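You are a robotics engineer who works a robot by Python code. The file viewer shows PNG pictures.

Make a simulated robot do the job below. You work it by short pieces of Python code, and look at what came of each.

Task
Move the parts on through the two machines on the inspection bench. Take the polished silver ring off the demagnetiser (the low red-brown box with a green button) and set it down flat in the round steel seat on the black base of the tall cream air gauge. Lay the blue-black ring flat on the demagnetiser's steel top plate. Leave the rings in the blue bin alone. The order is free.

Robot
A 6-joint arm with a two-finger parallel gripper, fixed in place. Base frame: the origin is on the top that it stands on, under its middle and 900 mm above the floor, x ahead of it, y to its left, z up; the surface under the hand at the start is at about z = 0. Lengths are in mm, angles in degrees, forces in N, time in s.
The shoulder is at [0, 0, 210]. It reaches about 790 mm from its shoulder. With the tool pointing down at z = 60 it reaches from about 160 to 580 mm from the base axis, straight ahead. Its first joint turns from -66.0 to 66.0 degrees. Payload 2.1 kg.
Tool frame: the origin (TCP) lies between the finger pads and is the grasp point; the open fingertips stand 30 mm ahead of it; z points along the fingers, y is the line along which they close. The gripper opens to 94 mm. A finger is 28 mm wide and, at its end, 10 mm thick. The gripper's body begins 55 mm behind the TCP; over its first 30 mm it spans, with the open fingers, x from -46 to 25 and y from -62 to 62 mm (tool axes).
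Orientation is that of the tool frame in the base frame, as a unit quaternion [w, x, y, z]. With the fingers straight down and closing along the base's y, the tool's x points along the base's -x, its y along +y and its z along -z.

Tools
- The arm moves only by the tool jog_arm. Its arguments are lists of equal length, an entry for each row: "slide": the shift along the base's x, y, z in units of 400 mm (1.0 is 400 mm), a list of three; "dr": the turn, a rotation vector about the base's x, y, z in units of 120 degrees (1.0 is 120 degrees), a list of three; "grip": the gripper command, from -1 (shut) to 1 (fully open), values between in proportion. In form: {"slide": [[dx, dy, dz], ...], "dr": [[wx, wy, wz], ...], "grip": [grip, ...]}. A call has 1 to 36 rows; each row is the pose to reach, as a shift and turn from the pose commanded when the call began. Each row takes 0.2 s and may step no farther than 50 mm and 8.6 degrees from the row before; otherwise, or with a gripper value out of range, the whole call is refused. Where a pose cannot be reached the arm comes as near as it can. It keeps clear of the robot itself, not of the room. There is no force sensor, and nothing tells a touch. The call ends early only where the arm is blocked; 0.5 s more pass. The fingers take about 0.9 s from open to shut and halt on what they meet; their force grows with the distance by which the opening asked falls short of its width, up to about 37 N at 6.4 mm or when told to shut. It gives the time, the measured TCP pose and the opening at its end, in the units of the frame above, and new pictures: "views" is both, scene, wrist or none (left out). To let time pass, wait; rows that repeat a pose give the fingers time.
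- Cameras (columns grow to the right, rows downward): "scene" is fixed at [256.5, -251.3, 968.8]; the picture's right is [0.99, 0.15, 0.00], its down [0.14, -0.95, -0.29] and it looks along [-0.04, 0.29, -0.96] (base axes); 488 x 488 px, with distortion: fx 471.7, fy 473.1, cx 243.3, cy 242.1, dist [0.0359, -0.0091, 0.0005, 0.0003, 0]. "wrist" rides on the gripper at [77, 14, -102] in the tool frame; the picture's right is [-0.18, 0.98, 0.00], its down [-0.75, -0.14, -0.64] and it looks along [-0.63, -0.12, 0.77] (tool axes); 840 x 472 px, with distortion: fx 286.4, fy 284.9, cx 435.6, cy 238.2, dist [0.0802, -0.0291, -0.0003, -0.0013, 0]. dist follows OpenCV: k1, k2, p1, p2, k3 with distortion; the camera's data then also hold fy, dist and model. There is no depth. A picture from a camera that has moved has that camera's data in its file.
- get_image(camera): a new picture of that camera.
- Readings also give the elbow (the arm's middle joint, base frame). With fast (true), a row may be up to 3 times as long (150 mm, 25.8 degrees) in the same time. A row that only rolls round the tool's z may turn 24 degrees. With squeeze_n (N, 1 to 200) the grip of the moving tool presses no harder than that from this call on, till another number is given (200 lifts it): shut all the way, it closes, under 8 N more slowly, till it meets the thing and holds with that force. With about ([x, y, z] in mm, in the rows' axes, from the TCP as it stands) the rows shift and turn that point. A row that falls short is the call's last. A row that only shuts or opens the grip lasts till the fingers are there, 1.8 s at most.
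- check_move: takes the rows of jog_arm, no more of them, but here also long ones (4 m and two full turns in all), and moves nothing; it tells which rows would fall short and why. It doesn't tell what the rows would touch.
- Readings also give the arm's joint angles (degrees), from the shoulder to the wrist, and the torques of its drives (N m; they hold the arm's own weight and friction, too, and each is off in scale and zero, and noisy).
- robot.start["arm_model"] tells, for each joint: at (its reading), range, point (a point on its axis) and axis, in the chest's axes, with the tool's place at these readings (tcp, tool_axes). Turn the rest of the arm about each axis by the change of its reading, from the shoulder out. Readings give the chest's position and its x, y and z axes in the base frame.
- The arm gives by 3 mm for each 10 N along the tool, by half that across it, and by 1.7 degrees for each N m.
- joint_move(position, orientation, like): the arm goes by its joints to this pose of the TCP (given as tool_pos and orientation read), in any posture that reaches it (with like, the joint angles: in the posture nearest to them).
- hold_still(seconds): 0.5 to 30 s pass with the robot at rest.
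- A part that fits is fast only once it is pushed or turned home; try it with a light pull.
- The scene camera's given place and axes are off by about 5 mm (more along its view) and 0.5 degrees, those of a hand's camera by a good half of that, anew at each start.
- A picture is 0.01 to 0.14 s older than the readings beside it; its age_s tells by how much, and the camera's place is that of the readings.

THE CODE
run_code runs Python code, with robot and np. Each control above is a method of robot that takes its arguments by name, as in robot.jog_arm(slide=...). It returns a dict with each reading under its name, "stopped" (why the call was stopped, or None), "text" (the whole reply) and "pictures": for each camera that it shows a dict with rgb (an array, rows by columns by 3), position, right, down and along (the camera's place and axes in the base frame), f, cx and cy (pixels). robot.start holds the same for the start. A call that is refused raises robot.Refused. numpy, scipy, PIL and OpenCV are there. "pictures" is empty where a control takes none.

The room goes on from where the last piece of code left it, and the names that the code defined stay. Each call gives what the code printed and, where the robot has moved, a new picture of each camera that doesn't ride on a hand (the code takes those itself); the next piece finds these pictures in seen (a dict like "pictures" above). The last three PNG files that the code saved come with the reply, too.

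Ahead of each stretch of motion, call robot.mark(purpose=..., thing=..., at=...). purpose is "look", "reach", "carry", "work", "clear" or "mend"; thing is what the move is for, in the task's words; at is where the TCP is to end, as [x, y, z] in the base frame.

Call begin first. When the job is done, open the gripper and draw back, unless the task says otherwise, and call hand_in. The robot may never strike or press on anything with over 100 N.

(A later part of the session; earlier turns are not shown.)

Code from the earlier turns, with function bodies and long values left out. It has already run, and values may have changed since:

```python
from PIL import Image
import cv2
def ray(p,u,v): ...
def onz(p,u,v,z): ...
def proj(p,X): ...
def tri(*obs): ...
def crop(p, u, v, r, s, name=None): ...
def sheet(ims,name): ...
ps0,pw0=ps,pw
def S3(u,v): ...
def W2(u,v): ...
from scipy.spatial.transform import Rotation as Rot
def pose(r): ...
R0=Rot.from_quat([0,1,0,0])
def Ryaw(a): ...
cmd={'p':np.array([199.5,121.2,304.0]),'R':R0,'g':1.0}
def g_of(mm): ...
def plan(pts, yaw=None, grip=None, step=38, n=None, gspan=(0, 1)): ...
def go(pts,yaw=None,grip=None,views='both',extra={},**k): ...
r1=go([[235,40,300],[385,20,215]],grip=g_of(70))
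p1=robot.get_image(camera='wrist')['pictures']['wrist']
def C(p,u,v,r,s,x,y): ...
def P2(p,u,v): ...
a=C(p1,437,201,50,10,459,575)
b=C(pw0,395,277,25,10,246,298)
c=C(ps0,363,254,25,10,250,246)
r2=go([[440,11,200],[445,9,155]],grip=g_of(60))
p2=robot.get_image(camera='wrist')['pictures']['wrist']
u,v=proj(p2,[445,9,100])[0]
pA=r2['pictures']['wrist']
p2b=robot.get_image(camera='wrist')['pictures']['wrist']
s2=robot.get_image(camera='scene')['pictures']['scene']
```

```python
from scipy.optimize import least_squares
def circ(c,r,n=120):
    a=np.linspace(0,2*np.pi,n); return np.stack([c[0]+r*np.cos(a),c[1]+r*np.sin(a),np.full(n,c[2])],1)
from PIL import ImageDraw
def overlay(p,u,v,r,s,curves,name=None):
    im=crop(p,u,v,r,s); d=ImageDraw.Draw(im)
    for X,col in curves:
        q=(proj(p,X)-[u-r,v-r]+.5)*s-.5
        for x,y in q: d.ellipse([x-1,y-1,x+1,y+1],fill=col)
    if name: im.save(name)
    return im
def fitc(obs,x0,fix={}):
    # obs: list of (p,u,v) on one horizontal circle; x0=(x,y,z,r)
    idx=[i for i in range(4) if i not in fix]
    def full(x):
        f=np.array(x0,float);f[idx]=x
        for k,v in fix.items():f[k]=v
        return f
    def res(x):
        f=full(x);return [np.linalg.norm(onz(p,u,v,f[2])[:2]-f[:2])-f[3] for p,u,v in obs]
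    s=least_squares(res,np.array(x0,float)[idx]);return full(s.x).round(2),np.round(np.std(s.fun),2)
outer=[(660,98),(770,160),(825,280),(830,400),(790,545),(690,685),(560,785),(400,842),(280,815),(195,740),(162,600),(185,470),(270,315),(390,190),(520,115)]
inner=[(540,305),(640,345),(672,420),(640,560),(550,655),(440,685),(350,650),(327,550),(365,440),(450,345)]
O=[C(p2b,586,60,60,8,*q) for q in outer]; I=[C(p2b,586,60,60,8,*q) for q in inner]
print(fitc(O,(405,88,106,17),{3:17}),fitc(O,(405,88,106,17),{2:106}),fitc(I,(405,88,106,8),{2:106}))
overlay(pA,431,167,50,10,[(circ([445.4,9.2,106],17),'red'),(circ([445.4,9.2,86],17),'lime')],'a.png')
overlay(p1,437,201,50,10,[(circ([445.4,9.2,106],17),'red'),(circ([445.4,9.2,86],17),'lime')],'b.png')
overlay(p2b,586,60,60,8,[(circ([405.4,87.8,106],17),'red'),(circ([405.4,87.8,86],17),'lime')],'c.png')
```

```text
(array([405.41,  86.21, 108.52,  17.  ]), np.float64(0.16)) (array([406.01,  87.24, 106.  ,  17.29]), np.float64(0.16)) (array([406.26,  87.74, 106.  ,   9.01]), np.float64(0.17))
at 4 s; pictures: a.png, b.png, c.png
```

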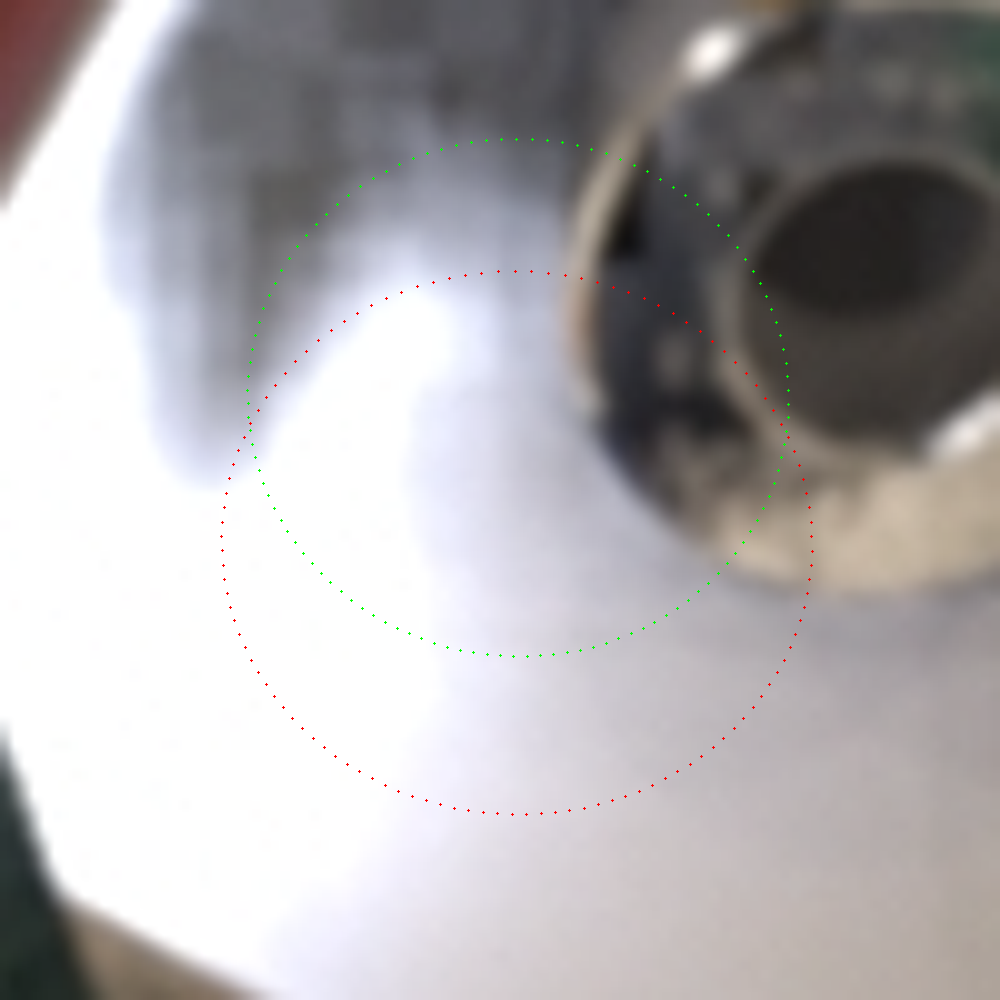

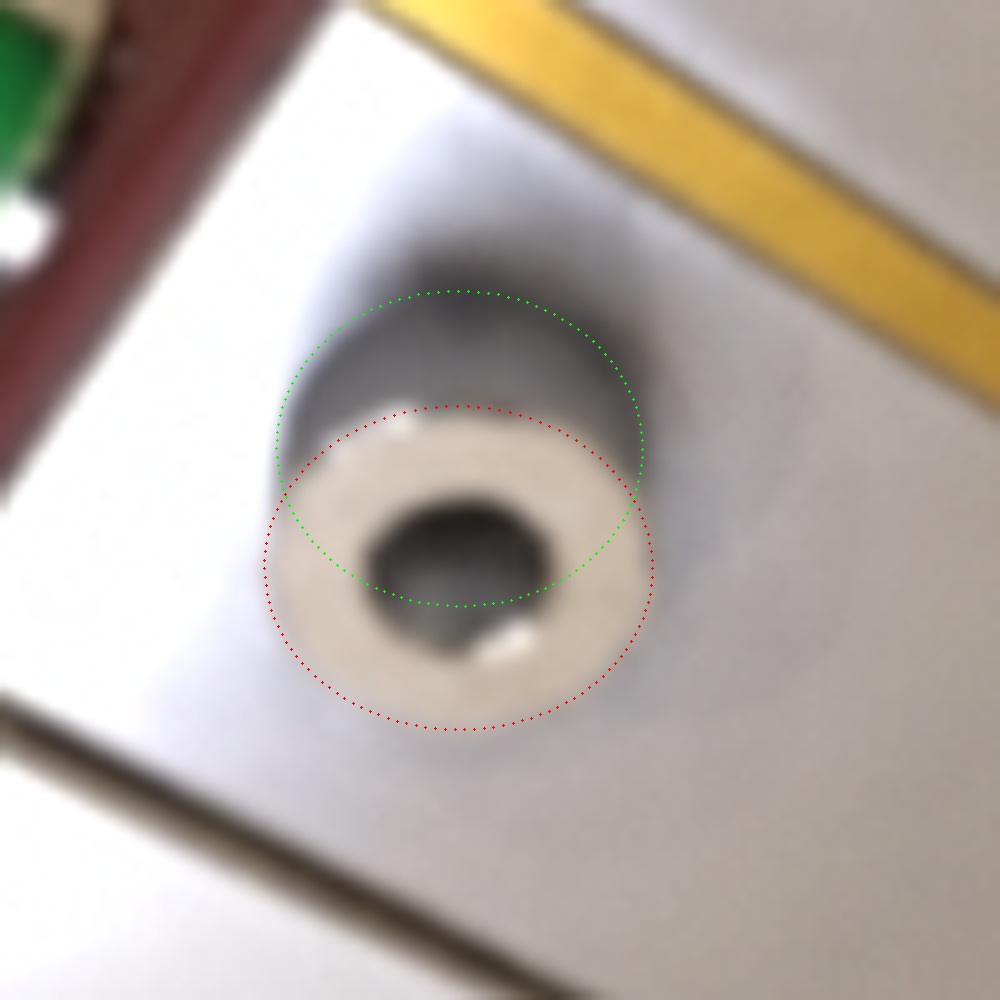

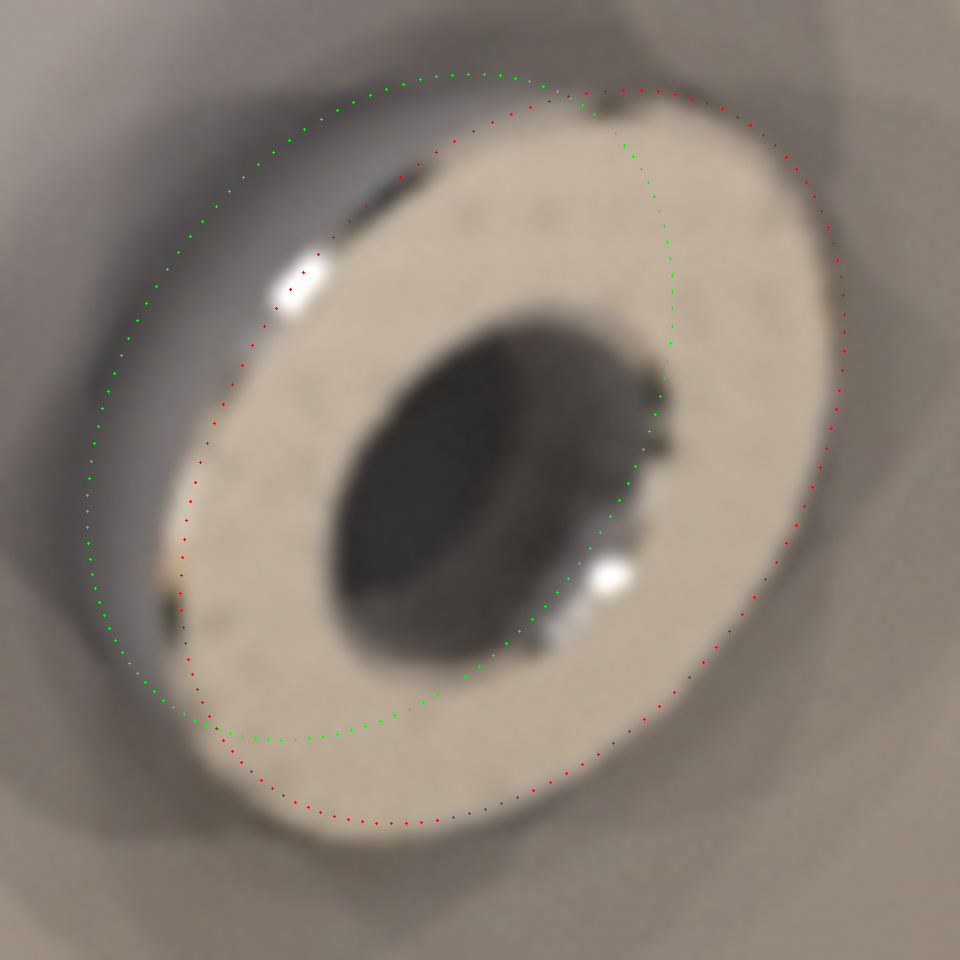

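```python
def t2b(r,X):
    p,R=pose(r); return p+R.apply(np.array(X,float))
def tipcurves(r):
    g=r['finger_gap']/2; out=[]
    for sgn in (-1,1):
        t=np.linspace(0,1,15)[:,None]
        c=[np.array(q,float) for q in [(14,sgn*g,30),(-14,sgn*g,30),(-14,sgn*(g+10),30),(14,sgn*(g+10),30)]]
        X=np.vstack([a+(b-a)*t for a,b in zip(c,c[1:]+c[:1])]+[c[0]+t*[0,0,-30],c[1]+t*[0,0,-30]])
        out.append((t2b(r,X),'red'))
    return out
sheet([overlay(pw0,345,215,40,10,tipcurves(robot.start)),overlay(pw0,550,180,40,10,tipcurves(robot.start))],'a.png')
sheet([overlay(p2b,372,210,40,10,tipcurves(r2)),overlay(p2b,515,185,40,10,tipcurves(r2))],'b.png')
av=dict(ps0); av['rgb']=((ps0['rgb'].astype(float)+robot.start['pictures']['scene']['rgb'])/2).astype(np.uint8)
sheet([crop(av,212,180,22,18),crop(pw0,445,10,44,9)],'c.png')
for r,p in ((robot.start,pw0),(r1,p1),(r2,p2b)):
    t,R=pose(r); print(R.inv().apply(p['position']-t).round(2),R.inv().apply(p['along']).round(4),R.inv().apply(p['right']).round(4))
```

```text
[  76.4   14.7 -102.9] [-0.6312 -0.119   0.7665] [-1.841e-01  9.829e-01  9.000e-04]
[  77.07   15.06 -101.89] [-0.6319 -0.1192  0.7658] [-1.846e-01  9.828e-01  8.000e-04]
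[  76.18   14.56 -101.64] [-0.6319 -0.1179  0.766 ] [-1.845e-01  9.828e-01 -8.000e-04]
at 4 s; pictures: a.png, b.png, c.png
```

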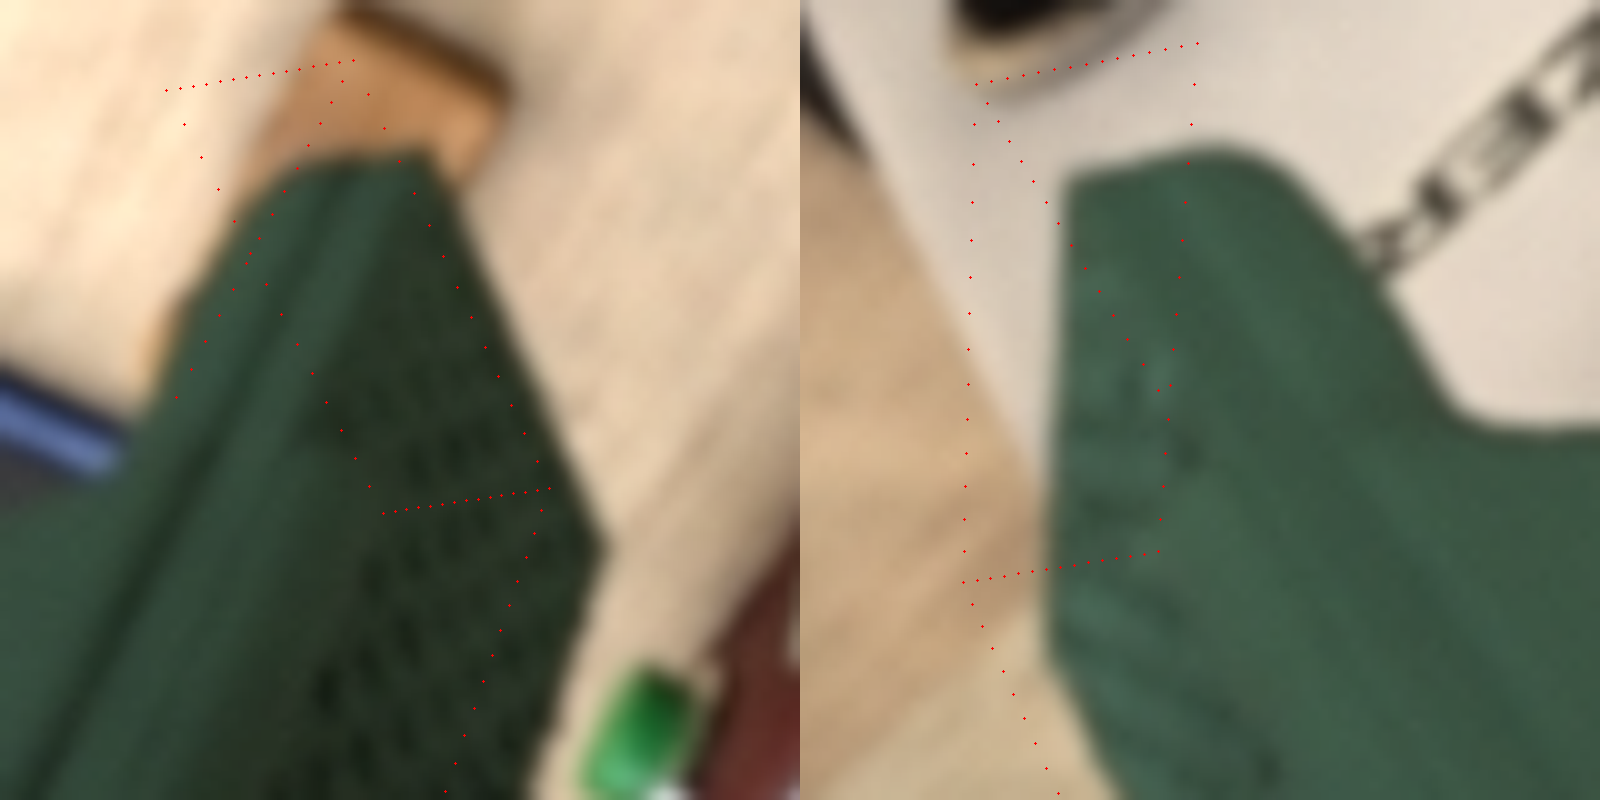

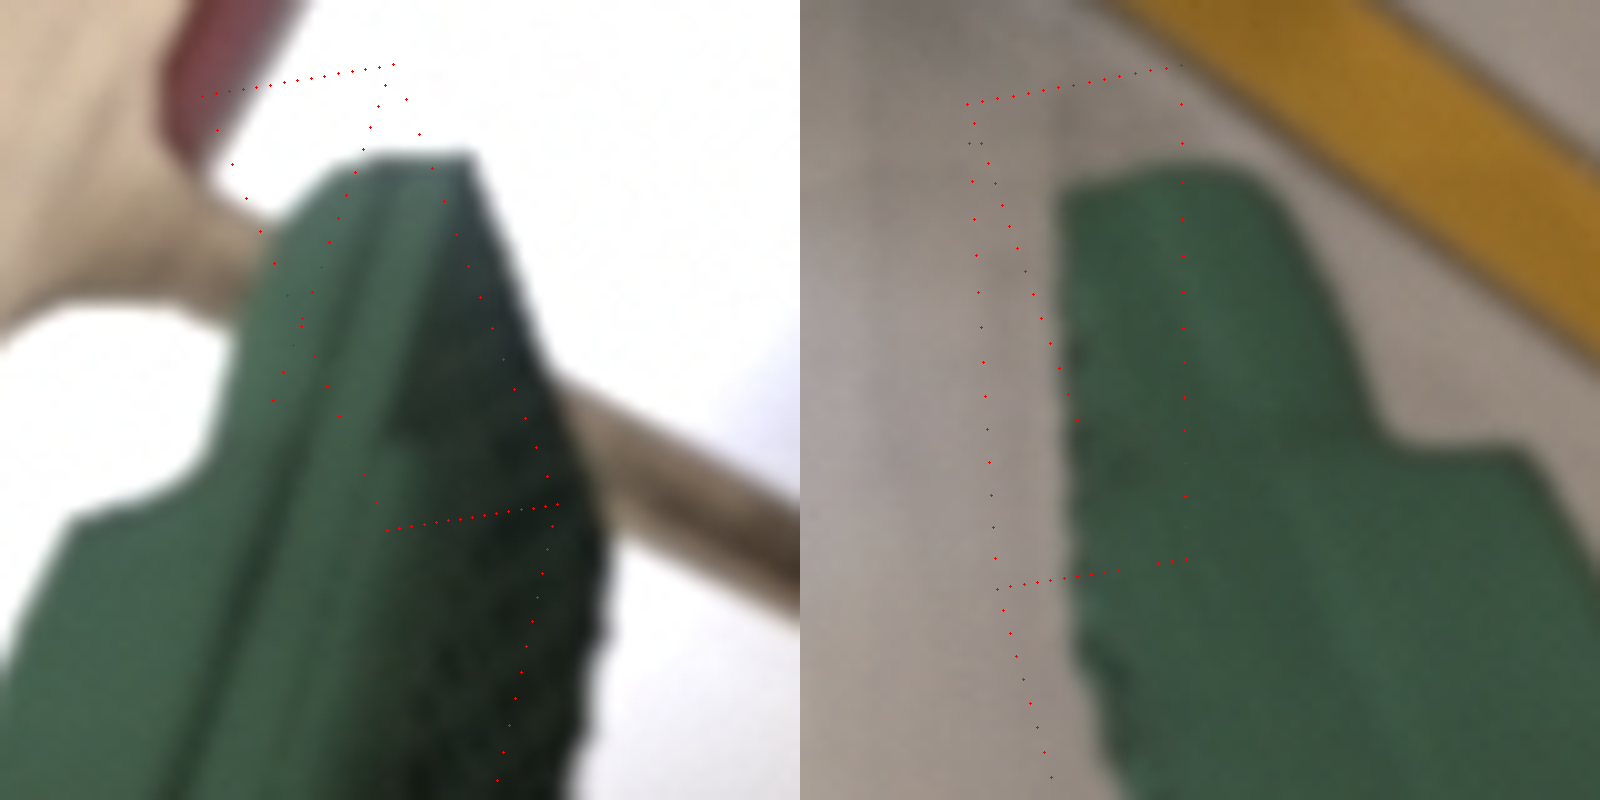

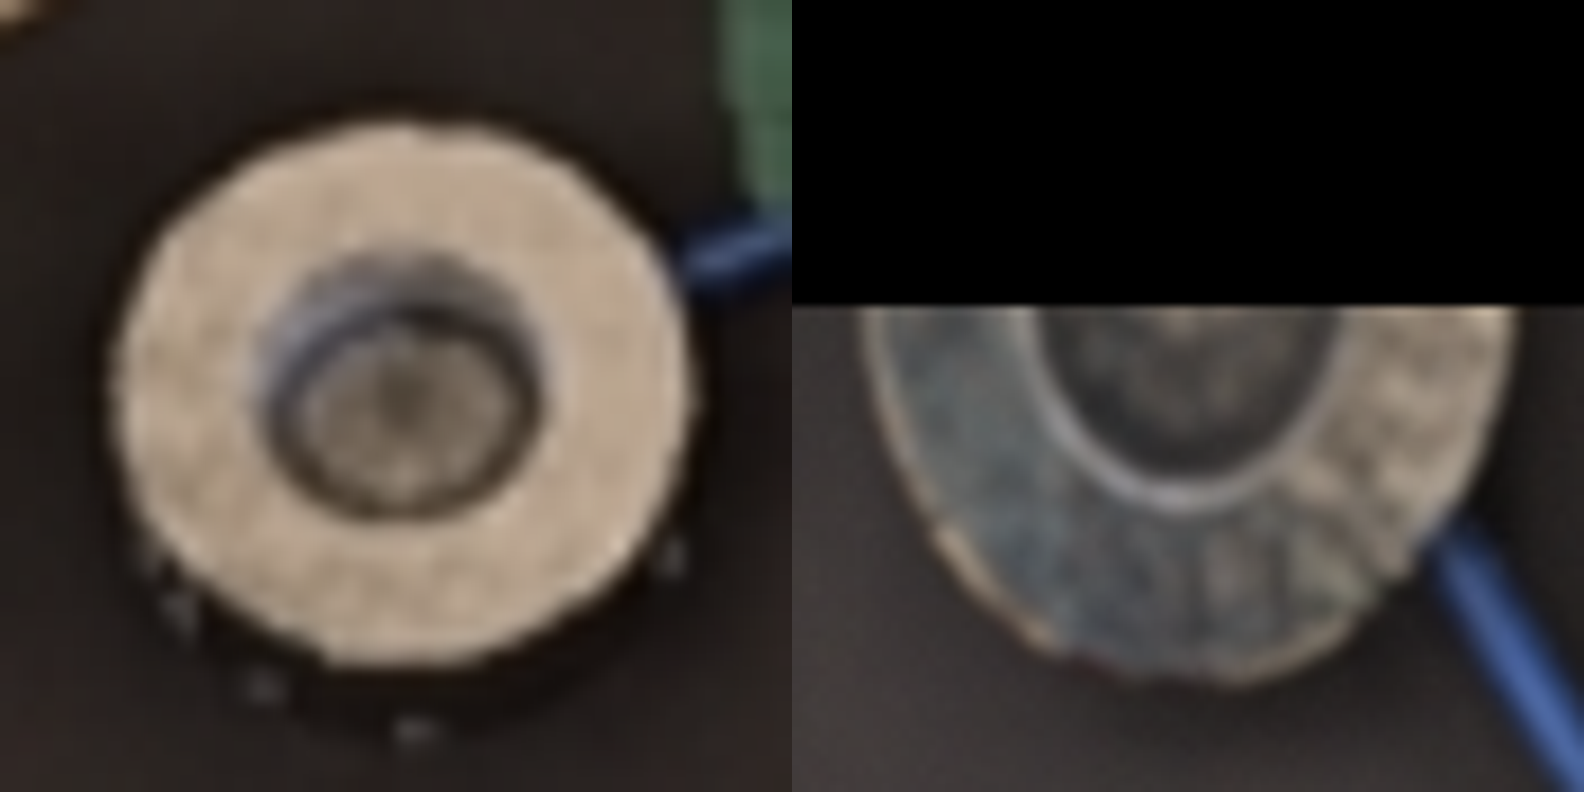

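```python
def ortho(p,x0,x1,y0,y1,z,res):
    xs=np.arange(x0,x1,res);ys=np.arange(y1,y0,-res)
    X,Y=np.meshgrid(xs,ys);P=np.stack([X.ravel(),Y.ravel(),np.full(X.size,z)],1)
    d=P-p['position'];zc=d@p['along'];xn=(d@p['right'])/zc;yn=(d@p['down'])/zc
    k1,k2,p1_,p2_,k3=p['dist'];r2_=xn*xn+yn*yn;f=1+k1*r2_+k2*r2_**2
    u=p['f']*(xn*f+2*p1_*xn*yn+p2_*(r2_+2*xn*xn))+p['cx'];v=p['fy']*(yn*f+p1_*(r2_+2*yn*yn)+2*p2_*xn*yn)+p['cy']
    bad=(zc<1)|(r2_>2.9);u[bad]=-99
    return cv2.remap(p['rgb'],u.reshape(X.shape).astype('f4'),v.reshape(X.shape).astype('f4'),cv2.INTER_CUBIC)
ims=[Image.fromarray(ortho(p,150,750,-550,250,0,1.0)) for p in (ps0,pw0,p1,p2b)]
sheet(ims[:2],'a.png');sheet(ims[2:],'b.png')
```

```text
at 4 s; pictures: a.png, b.png
```

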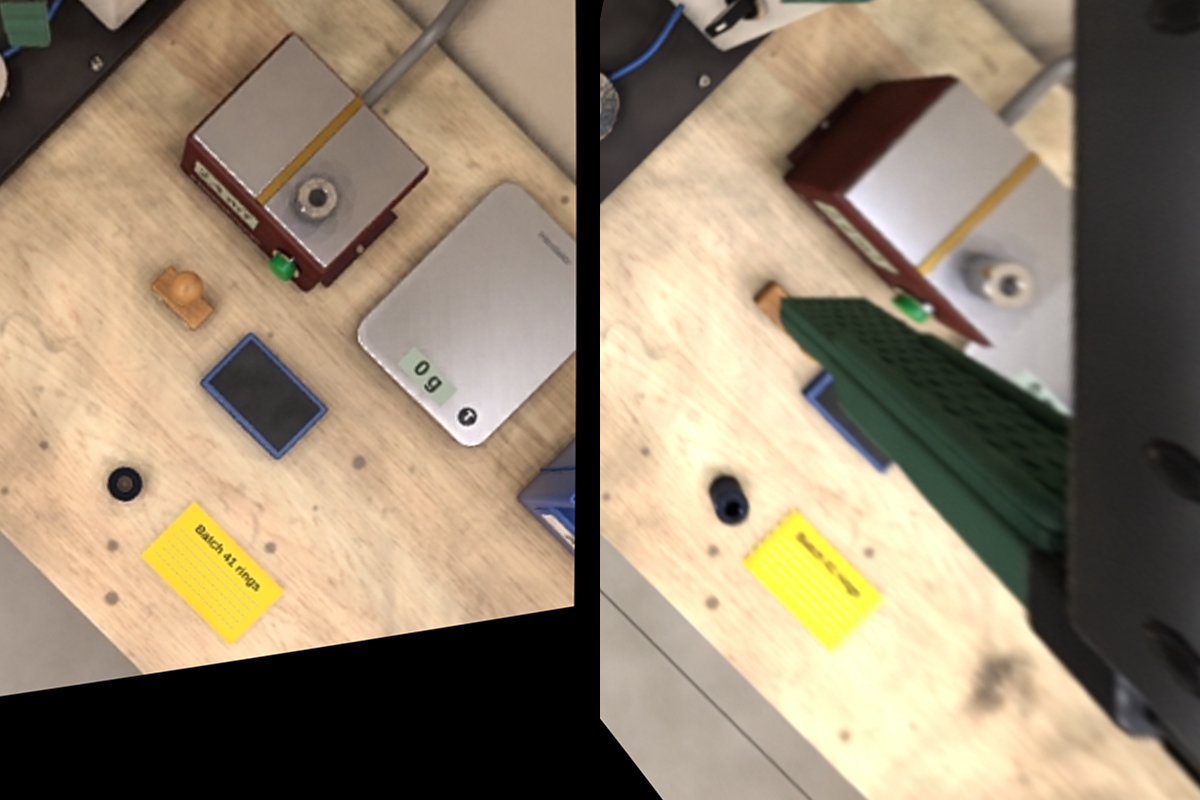

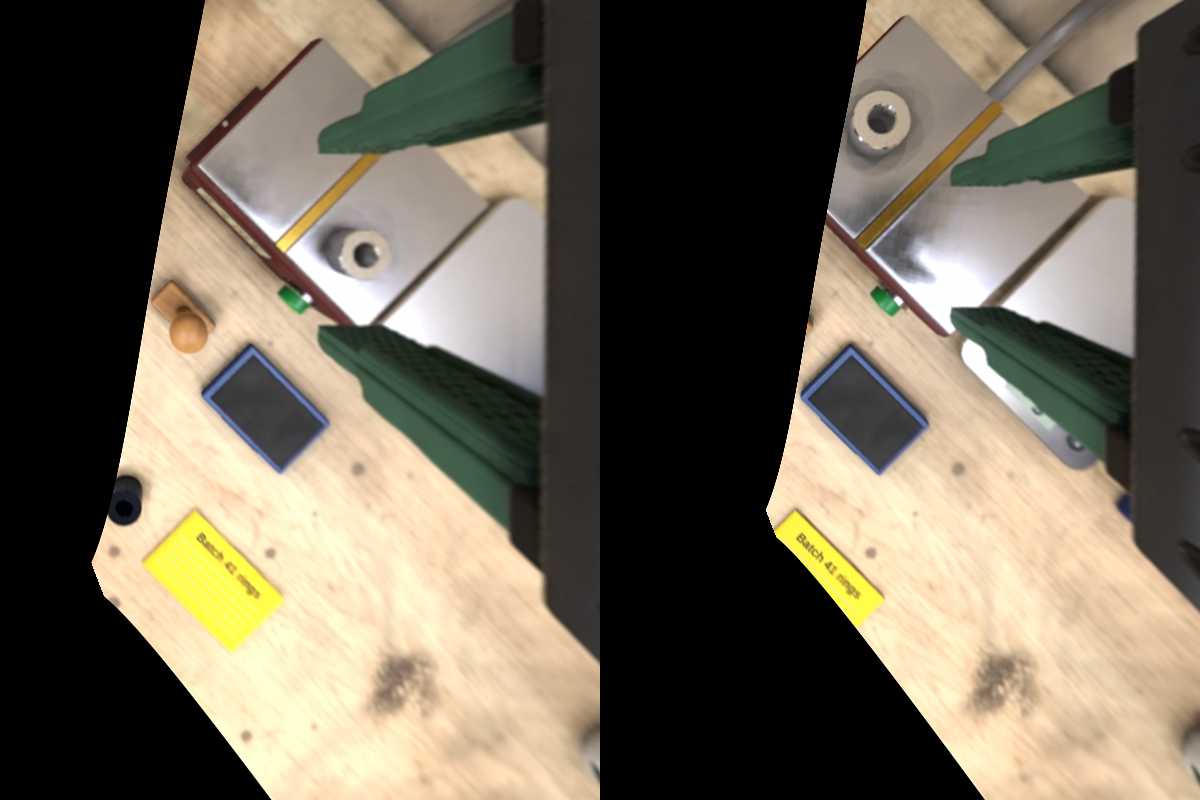

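```python
def gray(a): 
    g=a.astype('f4').mean(2); return g-cv2.GaussianBlur(g,(0,0),12)
def match(views,ref,x,y,z,h=16,srch=12,res=.5,thr=.7):
    T=cv2.GaussianBlur(gray(ortho(views[ref],x-h-srch,x+h+srch,y-h-srch,y+h+srch,z,res)),(0,0),2)
    m=int(srch/res);T=T[m:-m,m:-m]
    out={ref:proj(views[ref],[x,y,z])[0]}
    for k,p in views.items():
        if k==ref: continue
        o=ortho(p,x-h-srch,x+h+srch,y-h-srch,y+h+srch,z,res)
        if (o.sum(2)==0).mean()>.25: continue
        I=cv2.GaussianBlur(gray(o),(0,0),2)
        c=cv2.matchTemplate(I,T,cv2.TM_CCOEFF_NORMED);j,i=np.unravel_index(c.argmax(),c.shape)
        if c.max()<thr or min(i,j)==0 or max(i,j)==c.shape[0]-1: continue
        di=.5*(c[j,i-1]-c[j,i+1])/(c[j,i-1]-2*c[j,i]+c[j,i+1]);dj=.5*(c[j-1,i]-c[j+1,i])/(c[j-1,i]-2*c[j,i]+c[j+1,i])
        out[k]=proj(p,[x+(i+di-m)*res,y-(j+dj-m)*res,z])[0]
    return out
V={'s':ps0,'w0':pw0,'w1':p1,'w2':p2b}; RD={'w0':robot.start,'w1':r1,'w2':r2}
LM=[]
def addlm(ref,x,y,z,zfix=None,**k):
    o=match(V,ref,x,y,z,**k)
    if len(o)>1: LM.append(dict(X=np.array([x,y,z],float),obs=o,z=zfix))
    return list(o)
for ref,px,py in [('w1',358,469),('w1',270,553),('w1',114,552),('w1',246,736),('w1',404,685),('w1',196,512),('w1',145,563),('w1',282,601),('w1',232,650),('w1',226,568),('w0',45,452),('w0',112,602),('w0',55,355),('w1',315,513),('w1',215,480),('w1',320,340)]:
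    print(px,py,addlm(ref,150+px,250-py,0,0))
def addman(obs,z=None):
    X,_=tri(*[(V[k],u,v) for k,(u,v) in obs.items()]);LM.append(dict(X=X,obs={k:np.array(q) for k,q in obs.items()},z=z,s=1.0))
addman({'s':c[1:],'w0':b[1:],'w1':a[1:]})
addman({'s':S3(628,667)[1:],'w0':W2(730,51)[1:]})
addman({'s':S3(806,546)[1:],'w0':W2(957,230)[1:]})
addman({'s':S3(1010,754)[1:],'w0':W2(779,502)[1:],'w1':P2(p1,849,291)[1:],'w2':P2(p2b,840,135)[1:]})
addman({'s':S3(1160,644)[1:],'w2':P2(p2b,1167,385)[1:]})
addman({'s':S3(922,656)[1:],'w0':W2(839,425)[1:],'w1':P2(p1,994,74)[1:]})
FO=[(94,-1,1,C(pw0,345,215,40,10,427,150)),(94,-1,-1,C(pw0,345,215,40,10,608,545)),(94,1,1,C(pw0,550,180,40,10,265,180)),(94,1,-1,C(pw0,550,180,40,10,245,650)),
    (60.2,-1,1,C(p2b,372,210,40,10,472,152)),(60.2,1,1,C(p2b,515,185,40,10,260,190))]
# nominal mount
MT=np.array([76.6,14.6,-102.1]); al=np.array([-.6317,-.1187,.7661]); ri=np.array([-.1844,.9828,0.0003]); al/=np.linalg.norm(al); ri-=al*(ri@al); ri/=np.linalg.norm(ri)
MR=np.stack([ri,np.cross(al,ri),al],1)
def camR(p):
    M=np.stack([p['right'],p['down'],p['along']],1);U,_,Vt=np.linalg.svd(M);return U@Vt
def corr(p,d):
    R=camR(p);q=dict(p);q['position']=p['position']+R@d[:3];R=R@Rot.from_rotvec(d[3:6],degrees=True).as_matrix()
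    q['right'],q['down'],q['along']=R.T;return q
toolcam=dict(pw0);toolcam['position']=MT;toolcam['right'],toolcam['down'],toolcam['along']=MR.T
def BA():
    wk=[k for k in V if k!='s'];nW=len(wk)
    x0=np.r_[np.zeros(12),13.,np.zeros(6*nW),np.concatenate([l['X'] for l in LM])]
    def cams(x):
        d={'s':corr(V['s'],x[6:12])}
        for i,k in enumerate(wk): d[k]=corr(corr(V[k],x[13+6*i:19+6*i]),x[:6])
        return d
    def res(x):
        cm=cams(x);r=[x[:3]/3,x[3:6]/.3,x[6:9]/6,x[9:12]/.5,[(x[12]-13)/1.5],x[13:13+6*nW]/np.tile([.3]*3+[.06]*3,nW)]
        P=x[13+6*nW:].reshape(-1,3)
        for k in cm:
            ii=[i for i,l in enumerate(LM) if k in l['obs']]
            if ii: r.append(((proj(cm[k],P[ii])-np.array([LM[i]['obs'][k] for i in ii]))/np.array([LM[i].get('s',.4) for i in ii])[:,None]).ravel())
        r.append([(P[i,2]-l['z'])/.5 for i,l in enumerate(LM) if l['z'] is not None])
        tc=corr(toolcam,x[:6])
        for g,sy,sx,o in FO: r.append((proj(tc,[sx*x[12],sy*g/2,30])[0]-o[1:])/.7)
        return np.concatenate(r)
    s=least_squares(res,x0,loss='soft_l1');x=s.x
    sd=np.sqrt(np.diag(np.linalg.inv(s.jac.T@s.jac)))
    print('wrist',x[:6].round(2),'tool-frame shift',(MR@x[:3]).round(2),'sd',sd[:6].round(2),'\nscene',x[6:12].round(2),'w',x[12].round(2),'rms',np.sqrt(np.mean(s.fun**2)).round(2),'finger res',s.fun[-2*len(FO):].round(1))
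    return x,cams(x),x[13+6*nW:].reshape(-1,3)
xb,CM,PL=BA(); print(PL.round(1))
```

```text
358 469 ['w1', 's', 'w2']
270 553 ['w1', 's', 'w0', 'w2']
114 552 ['w1']
246 736 ['w1']
404 685 ['w1', 'w0', 'w2']
196 512 ['w1', 's', 'w0', 'w2']
145 563 ['w1', 'w0']
282 601 ['w1', 's', 'w0', 'w2']
232 650 ['w1', 'w0']
226 568 ['w1', 's', 'w0']
45 452 ['w0', 's']
112 602 ['w0', 's']
55 355 ['w0', 's']
315 513 ['w1', 's', 'w2']
215 480 ['w1', 's', 'w0', 'w2']
320 340 ['w1']
wrist [-3.4  -4.06  0.53 -0.2  -0.11 -0.18] tool-frame shift [ 3.35 -2.83  3.01] sd [0.49 0.45 0.54 0.15 0.16 0.15] 
scene [ 0.12  5.73  7.4  -0.34 -0.15  0.02] w 13.32 rms 0.59 finger res [ 0.2 -0.4  0.   0.3  0.2  0.1 -0.3 -0.3  0.8 -0.8 -1.4  0.7]
[[ 5.051e+02 -2.218e+02 -1.000e-01]
 [ 4.176e+02 -3.058e+02 -2.000e-01]
 [ 5.516e+02 -4.378e+02  0.000e+00]
 [ 3.435e+02 -2.640e+02  1.000e-01]
 [ 2.932e+02 -3.149e+02  2.000e-01]
 [ 4.299e+02 -3.540e+02 -1.000e-01]
 [ 3.799e+02 -4.022e+02  1.000e-01]
 [ 3.735e+02 -3.195e+02  4.000e-01]
 [ 1.934e+02 -2.052e+02 -1.000e-01]
 [ 2.607e+02 -3.555e+02 -1.000e-01]
 [ 2.031e+02 -1.082e+02 -0.000e+00]
 [ 4.624e+02 -2.658e+02 -2.000e-01]
 [ 3.627e+02 -2.328e+02 -3.000e-01]
 [ 4.400e+02  6.700e+00  1.076e+02]
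 [ 1.349e+02  5.320e+01  2.090e+01]
 [ 2.454e+02  1.635e+02  1.850e+01]
 [ 3.926e+02  9.000e+00  8.800e+01]
 [ 4.844e+02  1.005e+02  8.520e+01]
 [ 3.333e+02  6.870e+01  8.580e+01]]
at 4 s; pictures: none, as the robot has not moved
```

```python
def cw(p): return corr(p,xb[:6])
def cs(p): return corr(p,xb[6:12])
def sub(obs,p): return [(p,u,v) for _,u,v in obs]
q2=cw(p2b)
print('ring',fitc(sub(O,q2),(405,88,106,17),{3:17}),fitc(sub(O,q2),(405,88,106,17),{2:107}))
qs,q0=CM['s'],CM['w0']
so=[C(qs,212,180,22,18,*q) for q in [(405,118),(580,165),(670,280),(692,400),(625,555),(470,660),(330,660),(170,565),(113,400),(165,235),(270,150)]]
wo=[C(q0,445,10,44,9,x-792,y) for x,y in [(863,320),(885,430),(935,540),(1030,645),(1130,682),(1250,686),(1350,635),(1470,495),(1515,330)]]
f,e=fitc(so+wo,(132,142,65,34));print('seat outer',f,e)
si=[C(qs,212,180,22,18,*q) for q in [(400,245),(500,280),(553,380),(520,475),(400,525),(290,485),(248,385),(295,285)]]
wi=[C(q0,445,10,44,9,x-792,y) for x,y in [(1012,320),(1040,410),(1100,485),(1180,513),(1270,478),(1330,410),(1358,320)]]
wi2=[C(q0,445,10,44,9,x-792,y) for x,y in [(1035,320),(1058,400),(1110,460),(1180,482),(1260,455),(1315,395),(1340,320)]]
print('inner',fitc(si+wi,(132,142,65,18)),fitc(wi,f,{2:f[2]}),fitc(wi2,f,{2:f[2]-1}),fitc(si,f,{2:f[2]}))
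sheet([overlay(qs,212,180,22,18,[(circ(f[:3],f[3]),'red'),(circ(f[:3],18.5),'red'),(circ(f[:3]-[0,0,12],17.7,50),'lime'),(circ(f[:3]-[0,0,16],17.7,50),'cyan')])],'a.png')
print('dark',tri(C(qs,254,378,25,10,251,257),C(q0,206,180,25,10,222,277),P2(CM['w1'],171,38)))
```

```text
ring (array([402.41,  82.84, 105.28,  17.  ]), np.float64(0.16)) (array([402.  ,  82.14, 107.  ,  16.8 ]), np.float64(0.16))
seat outer [127.61 139.19  46.39  34.3 ] 0.43
inner (array([127.9 , 138.41,  49.26,  17.76]), np.float64(0.19)) (array([127.45, 138.5 ,  46.39,  18.22]), np.float64(0.1)) (array([127.08, 138.74,  45.39,  16.32]), np.float64(0.15)) (array([127.58, 139.68,  46.39,  17.8 ]), np.float64(0.16))
dark (array([ 272.9, -243.6,   17.2]), [0.1, 0.5, 0.4])
at 4 s; pictures: a.png
```

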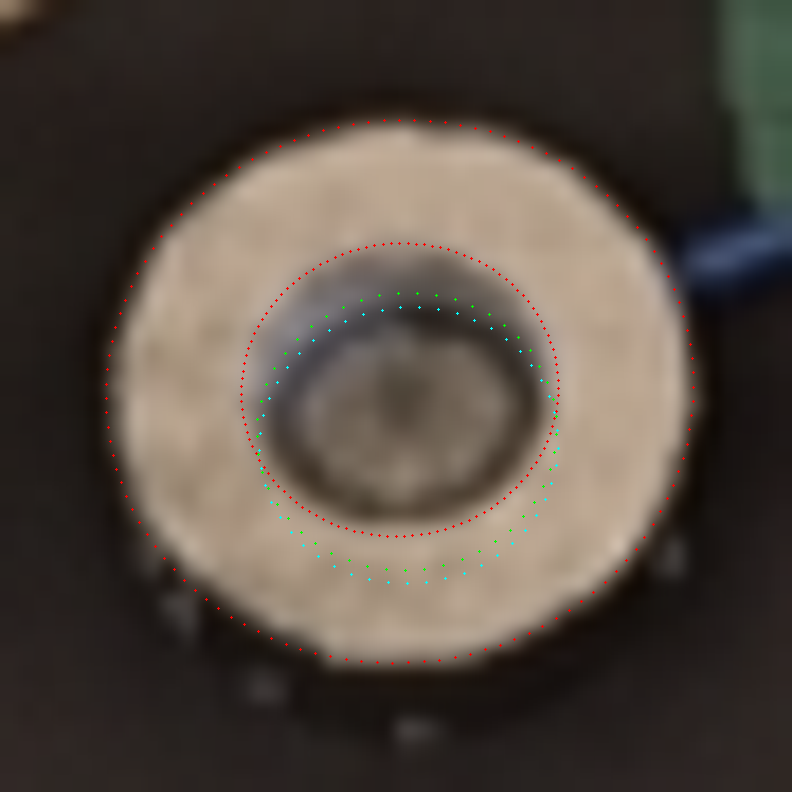

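```python
robot.mark(purpose='reach',thing='polished silver ring',at=[402,82.5,128.5])
r3=go([[405,78,160],[402,82.5,146]],grip=g_of(56),step=32)
p3=robot.get_image(camera='wrist')['pictures']['wrist'];q3=cw(p3)
def toolfromcam(p):
    R=camR(p)@MR.T; return p['position']-R@MT,Rot.from_matrix(R)
def tp(p):
    t,R=toolfromcam(p); return t.round(2),(R*R0.inv()).as_rotvec(degrees=True).round(2)
print(tp(p3))
Image.fromarray(p3['rgb']).resize((1680,944),Image.LANCZOS).save('w.png')
u,v=proj(q3,[402.2,82.5,104])[0].astype(int); print(u,v)
overlay(q3,u,v,50,10,[(circ([402.2,82.5,106],17),'red'),(circ([402.2,82.5,86.5],17),'lime')],'a.png')
```

```text
4 rows; cmd [402.   82.5 146. ] | None 5.2 [402.5, 82.4, 148.5] [0.0, -0.001, 1.0, 0.001] 56.6 [-11.5, 19.1, 0.0, 114.1, 0.1, 90.0, 11.4] [0.7, -8.96, -0.12, -6.66, 0.13, 0.1, -0.03]
(array([400.51,  81.75, 147.7 ]), array([0.12, 0.13, 0.18]))
443 186
at 5 s; pictures: scene, w.png, a.png
```

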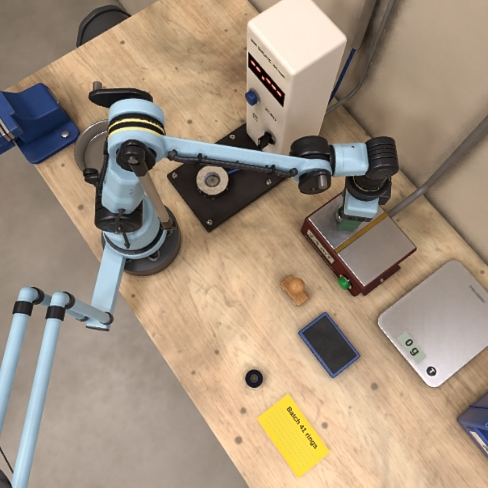

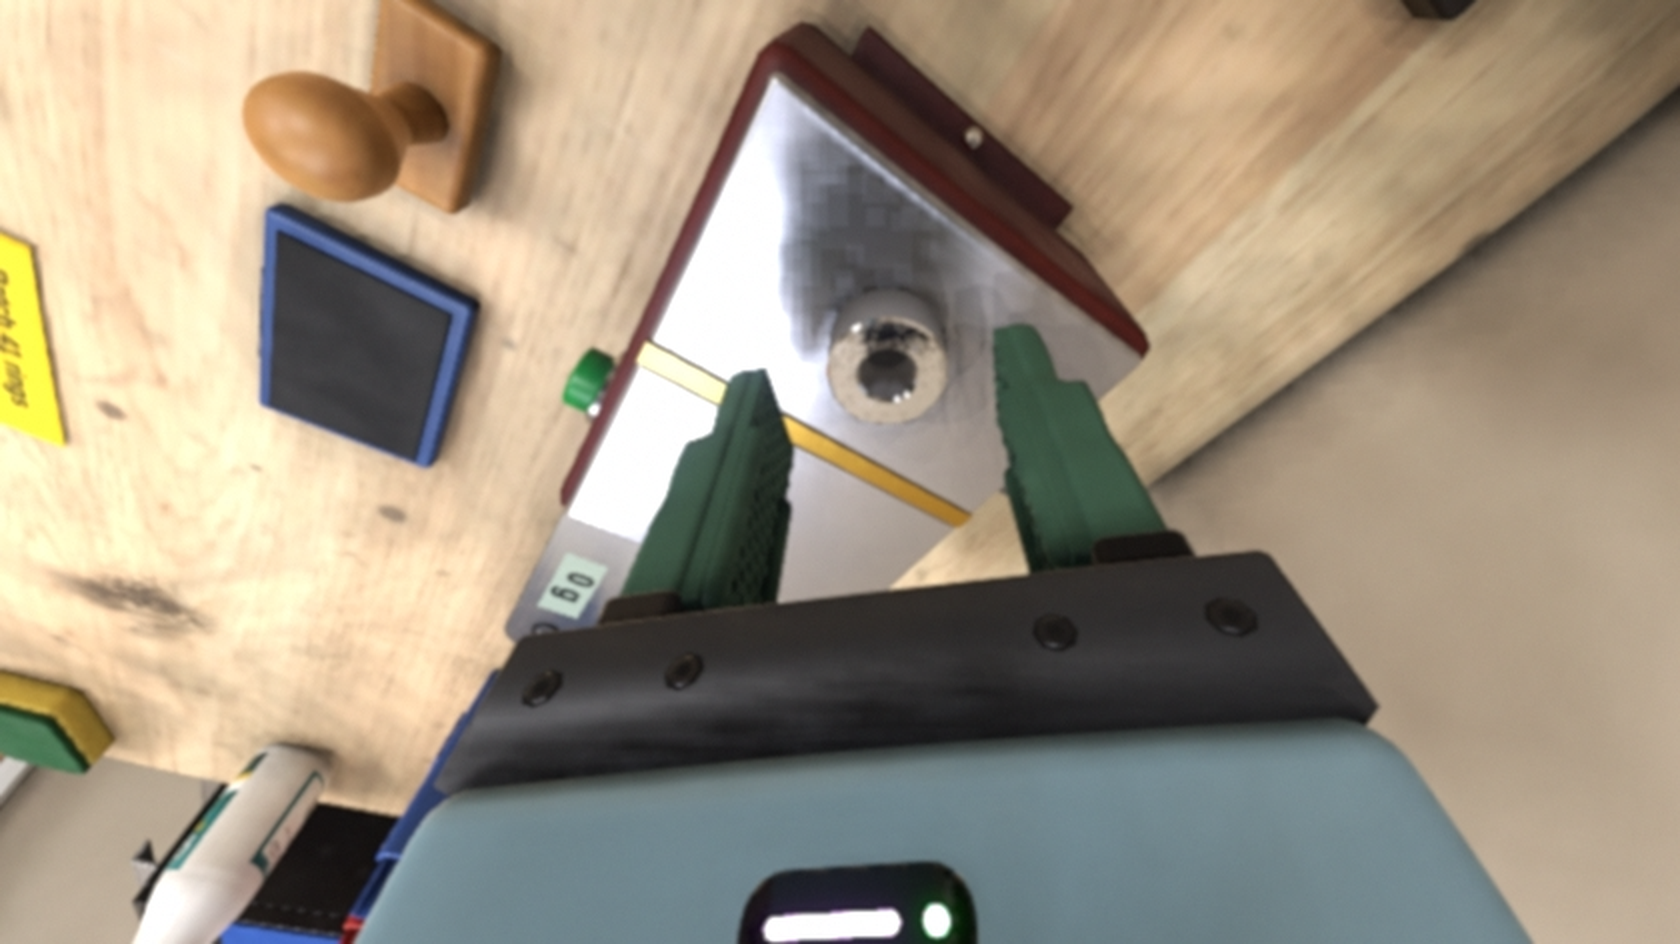

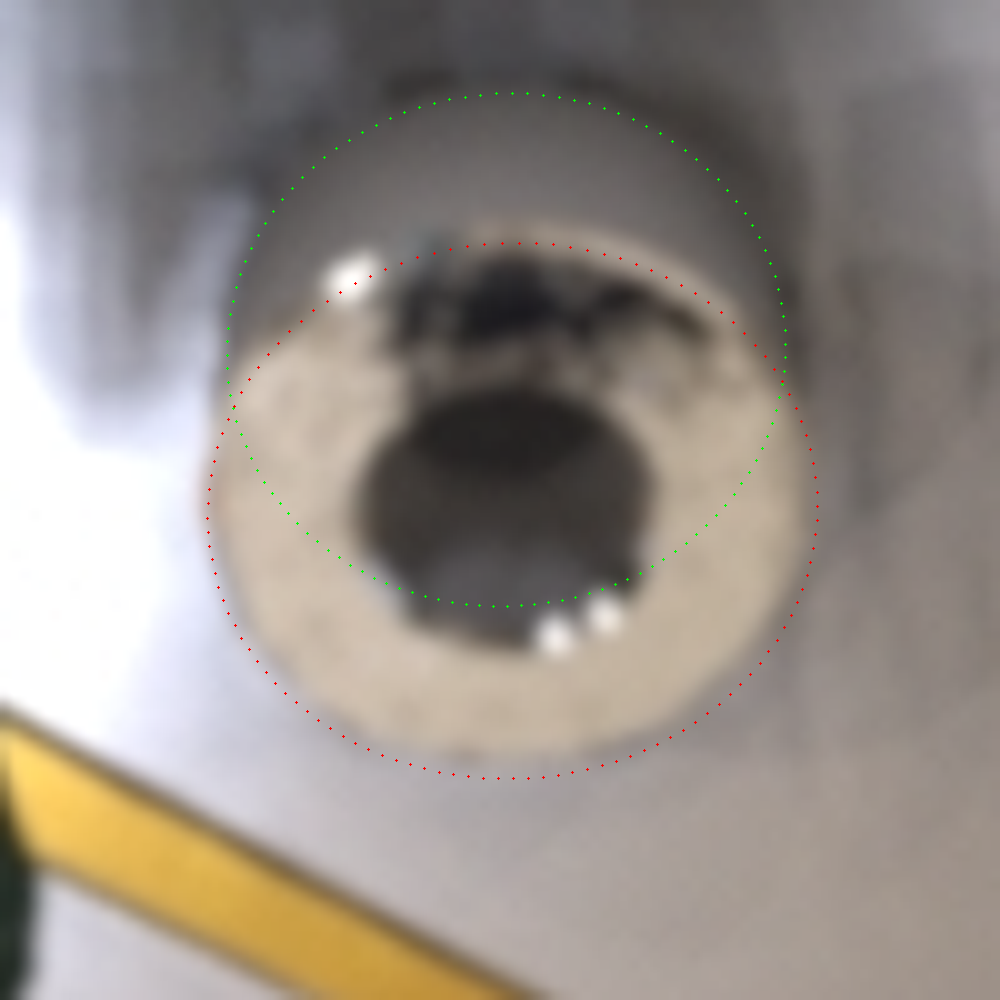

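```python
print(tp(r3['pictures']['wrist']),tp(p3))
for r in [r1,r2,r3]: print(r['tool_pos'],tp(r['pictures']['wrist']))
O3=[C(q3,443,186,50,10,*q) for q in [(203,490),(215,590),(275,685),(380,748),(510,768),(640,738),(745,655),(800,550),(803,450),(760,335),(660,260),(520,228),(380,258),(260,345)]]
print(fitc(O3,(402,82,106,17),{3:17}),fitc(O3+sub(O,q2),(402,82,106,17)))
print(tri(C(q3,443,186,50,10,505,510),C(q2,586,60,60,8,500,495)))
V['w3']=p3
# rematch
LM2=[]
def rematch():
    global LM
    old=[l for l in LM if l.get('s')];new=[]
    VV={k:(cs(p) if k=='s' else cw(p)) for k,p in V.items()}
    for ref,x,y in LMK:
        o=match(VV,ref,x,y,0,srch=6)
        if len(o)>1:new.append(dict(X=np.array([x,y,0.]),obs=o,z=0))
    LM=new+old;print([list(l['obs']) for l in new])
LMK=[('w1',*l['X'][:2]) if 'w1' in l['obs'] else ('w0',*l['X'][:2]) for l in LM if not l.get('s')]
LMK=[(k,x-2,y-2) for k,x,y in LMK]
LM[-3]['obs']['w3']=np.array(P2(p3,643,353)[1:]);LM[-1]['obs']['w3']=np.array(P2(p3,775,74)[1:])
rematch();xb,CM,PL=BA();print(PL[-6:].round(1)); print(xb[13:13+24].reshape(-1,6).round(2))
print(fitc(sub(O3,CM['w3']),(402,82,106,17),{3:17}),fitc(sub(O3,CM['w3'])+sub(O,CM['w2']),(402,82,106,17)))
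```

```text
(array([400.51,  81.75, 147.7 ]), array([0.12, 0.13, 0.18])) (array([400.51,  81.75, 147.7 ]), array([0.12, 0.13, 0.18]))
[384.1, 22.6, 214.2] (array([383.65,  22.99, 214.02]), array([0.2, 0.1, 0.1]))
[445.6, 10.7, 155.9] (array([446.18,  10.59, 155.69]), array([0.3 , 0.25, 0.12]))
[402.5, 82.4, 148.5] (array([400.51,  81.75, 147.7 ]), array([0.12, 0.13, 0.18]))
(array([401.43,  82.17, 105.84,  17.  ]), np.float64(0.19)) (array([401.94,  82.43, 105.69,  16.98]), np.float64(0.38))
(array([401.4,  82.6, 106.1]), [0.6, 0.6])
[['w1', 's', 'w2', 'w3'], ['w1', 's', 'w0', 'w2', 'w3'], ['w1', 'w0', 'w2', 'w3'], ['w1', 's', 'w0', 'w2'], ['w1', 'w0'], ['w1', 's', 'w0', 'w2', 'w3'], ['w1', 'w0'], ['w1', 's', 'w0'], ['w0', 's'], ['w0', 's'], ['w0', 's'], ['w1', 's', 'w2', 'w3'], ['w1', 's', 'w0', 'w2', 'w3']]
wrist [-3.15 -3.93  0.44 -0.16 -0.18 -0.27] tool-frame shift [ 3.26 -2.6   2.87] sd [0.49 0.42 0.54 0.14 0.16 0.15] 
scene [ 0.19  5.57  6.05 -0.36 -0.18 -0.02] w 13.32 rms 0.6 finger res [ 0.3 -0.7  0.   0.1  0.1  0.2 -0.3 -0.2  0.9 -1.  -1.5  0.8]
[[439.9   6.6 107.5]
 [134.5  52.9  21. ]
 [244.9 163.2  18.8]
 [392.3   8.9  88. ]
 [484.3 100.7  84.8]
 [332.8  68.3  86.8]]
[[ 0.03  0.02  0.05  0.    0.05 -0.  ]
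 [ 0.07 -0.05  0.03  0.01  0.03  0.01]
 [-0.05 -0.11 -0.17  0.02 -0.04  0.01]
 [-0.04  0.34 -0.05 -0.05 -0.05 -0.03]]
(array([401.7 ,  81.9 , 106.27,  17.  ]), np.float64(0.2)) (array([401.62,  82.04, 106.72,  16.88]), np.float64(0.23))
at 5 s; pictures: none, as the robot has not moved
```

```python
r4=go([[402.3,82.5,127.0]],grip=g_of(48),n=3,views='wrist')
p4=r4['pictures']['wrist'];print(tp(p4))
t4=(toolfromcam(p4)[0]+r4['tool_pos'])/2
u,v=proj(cw(p4),[401.7,82,104])[0].astype(int)
overlay(cw(p4),u,v,70,7,[(circ([401.7,82,106.3],17),'red'),(circ([401.7,82,86.5],17),'lime')],'a.png')
if abs(t4[2]-128.3)<1.3 and np.linalg.norm(t4[:2]-[401.7,82])<2.5:
    r5=robot.jog_arm(slide=[[0,0,0]],dr=[[0,0,0]],grip=[-1],views='wrist');cmd['g']=-1
    print(r5['text']);p5=robot.get_image(camera='wrist')['pictures']['wrist'];print(tp(p5))
    overlay(cw(p5),u,v,70,7,[(circ([401.7,82,106.3],17),'red'),(circ([401.7,82,86.5],17),'lime')],'b.png')
```

```text
3 rows; cmd [402.3  82.5 127. ] | None 6.2 [402.6, 81.4, 129.2] [0.0, -0.001, 1.0, 0.001] 48.6 [-11.5, 21.1, 0.0, 118.3, 0.1, 90.0, 11.4] [0.22, -9.39, -0.02, -6.14, 0.03, 0.05, -0.01]
(array([400.99,  82.18, 128.67]), array([0.07, 0.09, 0.19]))
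t: 7.4
tool_pos: [402.6, 81.5, 129.3]
orientation: [0.0, -0.001, 1.0, 0.002]
finger_gap: 33.5
joint angles: [-11.5, 21.1, 0.0, 118.3, 0.2, 90.0, 11.4]
joint torques: [0.24, -9.71, -0.05, -6.3, 0.01, 0.02, -0.01]
elbow: [86.5, 17.1, 444.2]
joints allow a turn about the tool's z of: [160.0, -180.0]
chest position: [0.2, -0.2, 210.0]
chest axes: [[1.0, 0.0, 0.0], [0.0, 1.0, 0.0], [0.0, 0.0, 1.0]]
(array([400.98,  82.21, 128.74]), array([0.14, 0.09, 0.2 ]))
at 7 s; pictures: scene, a.png, b.png
```

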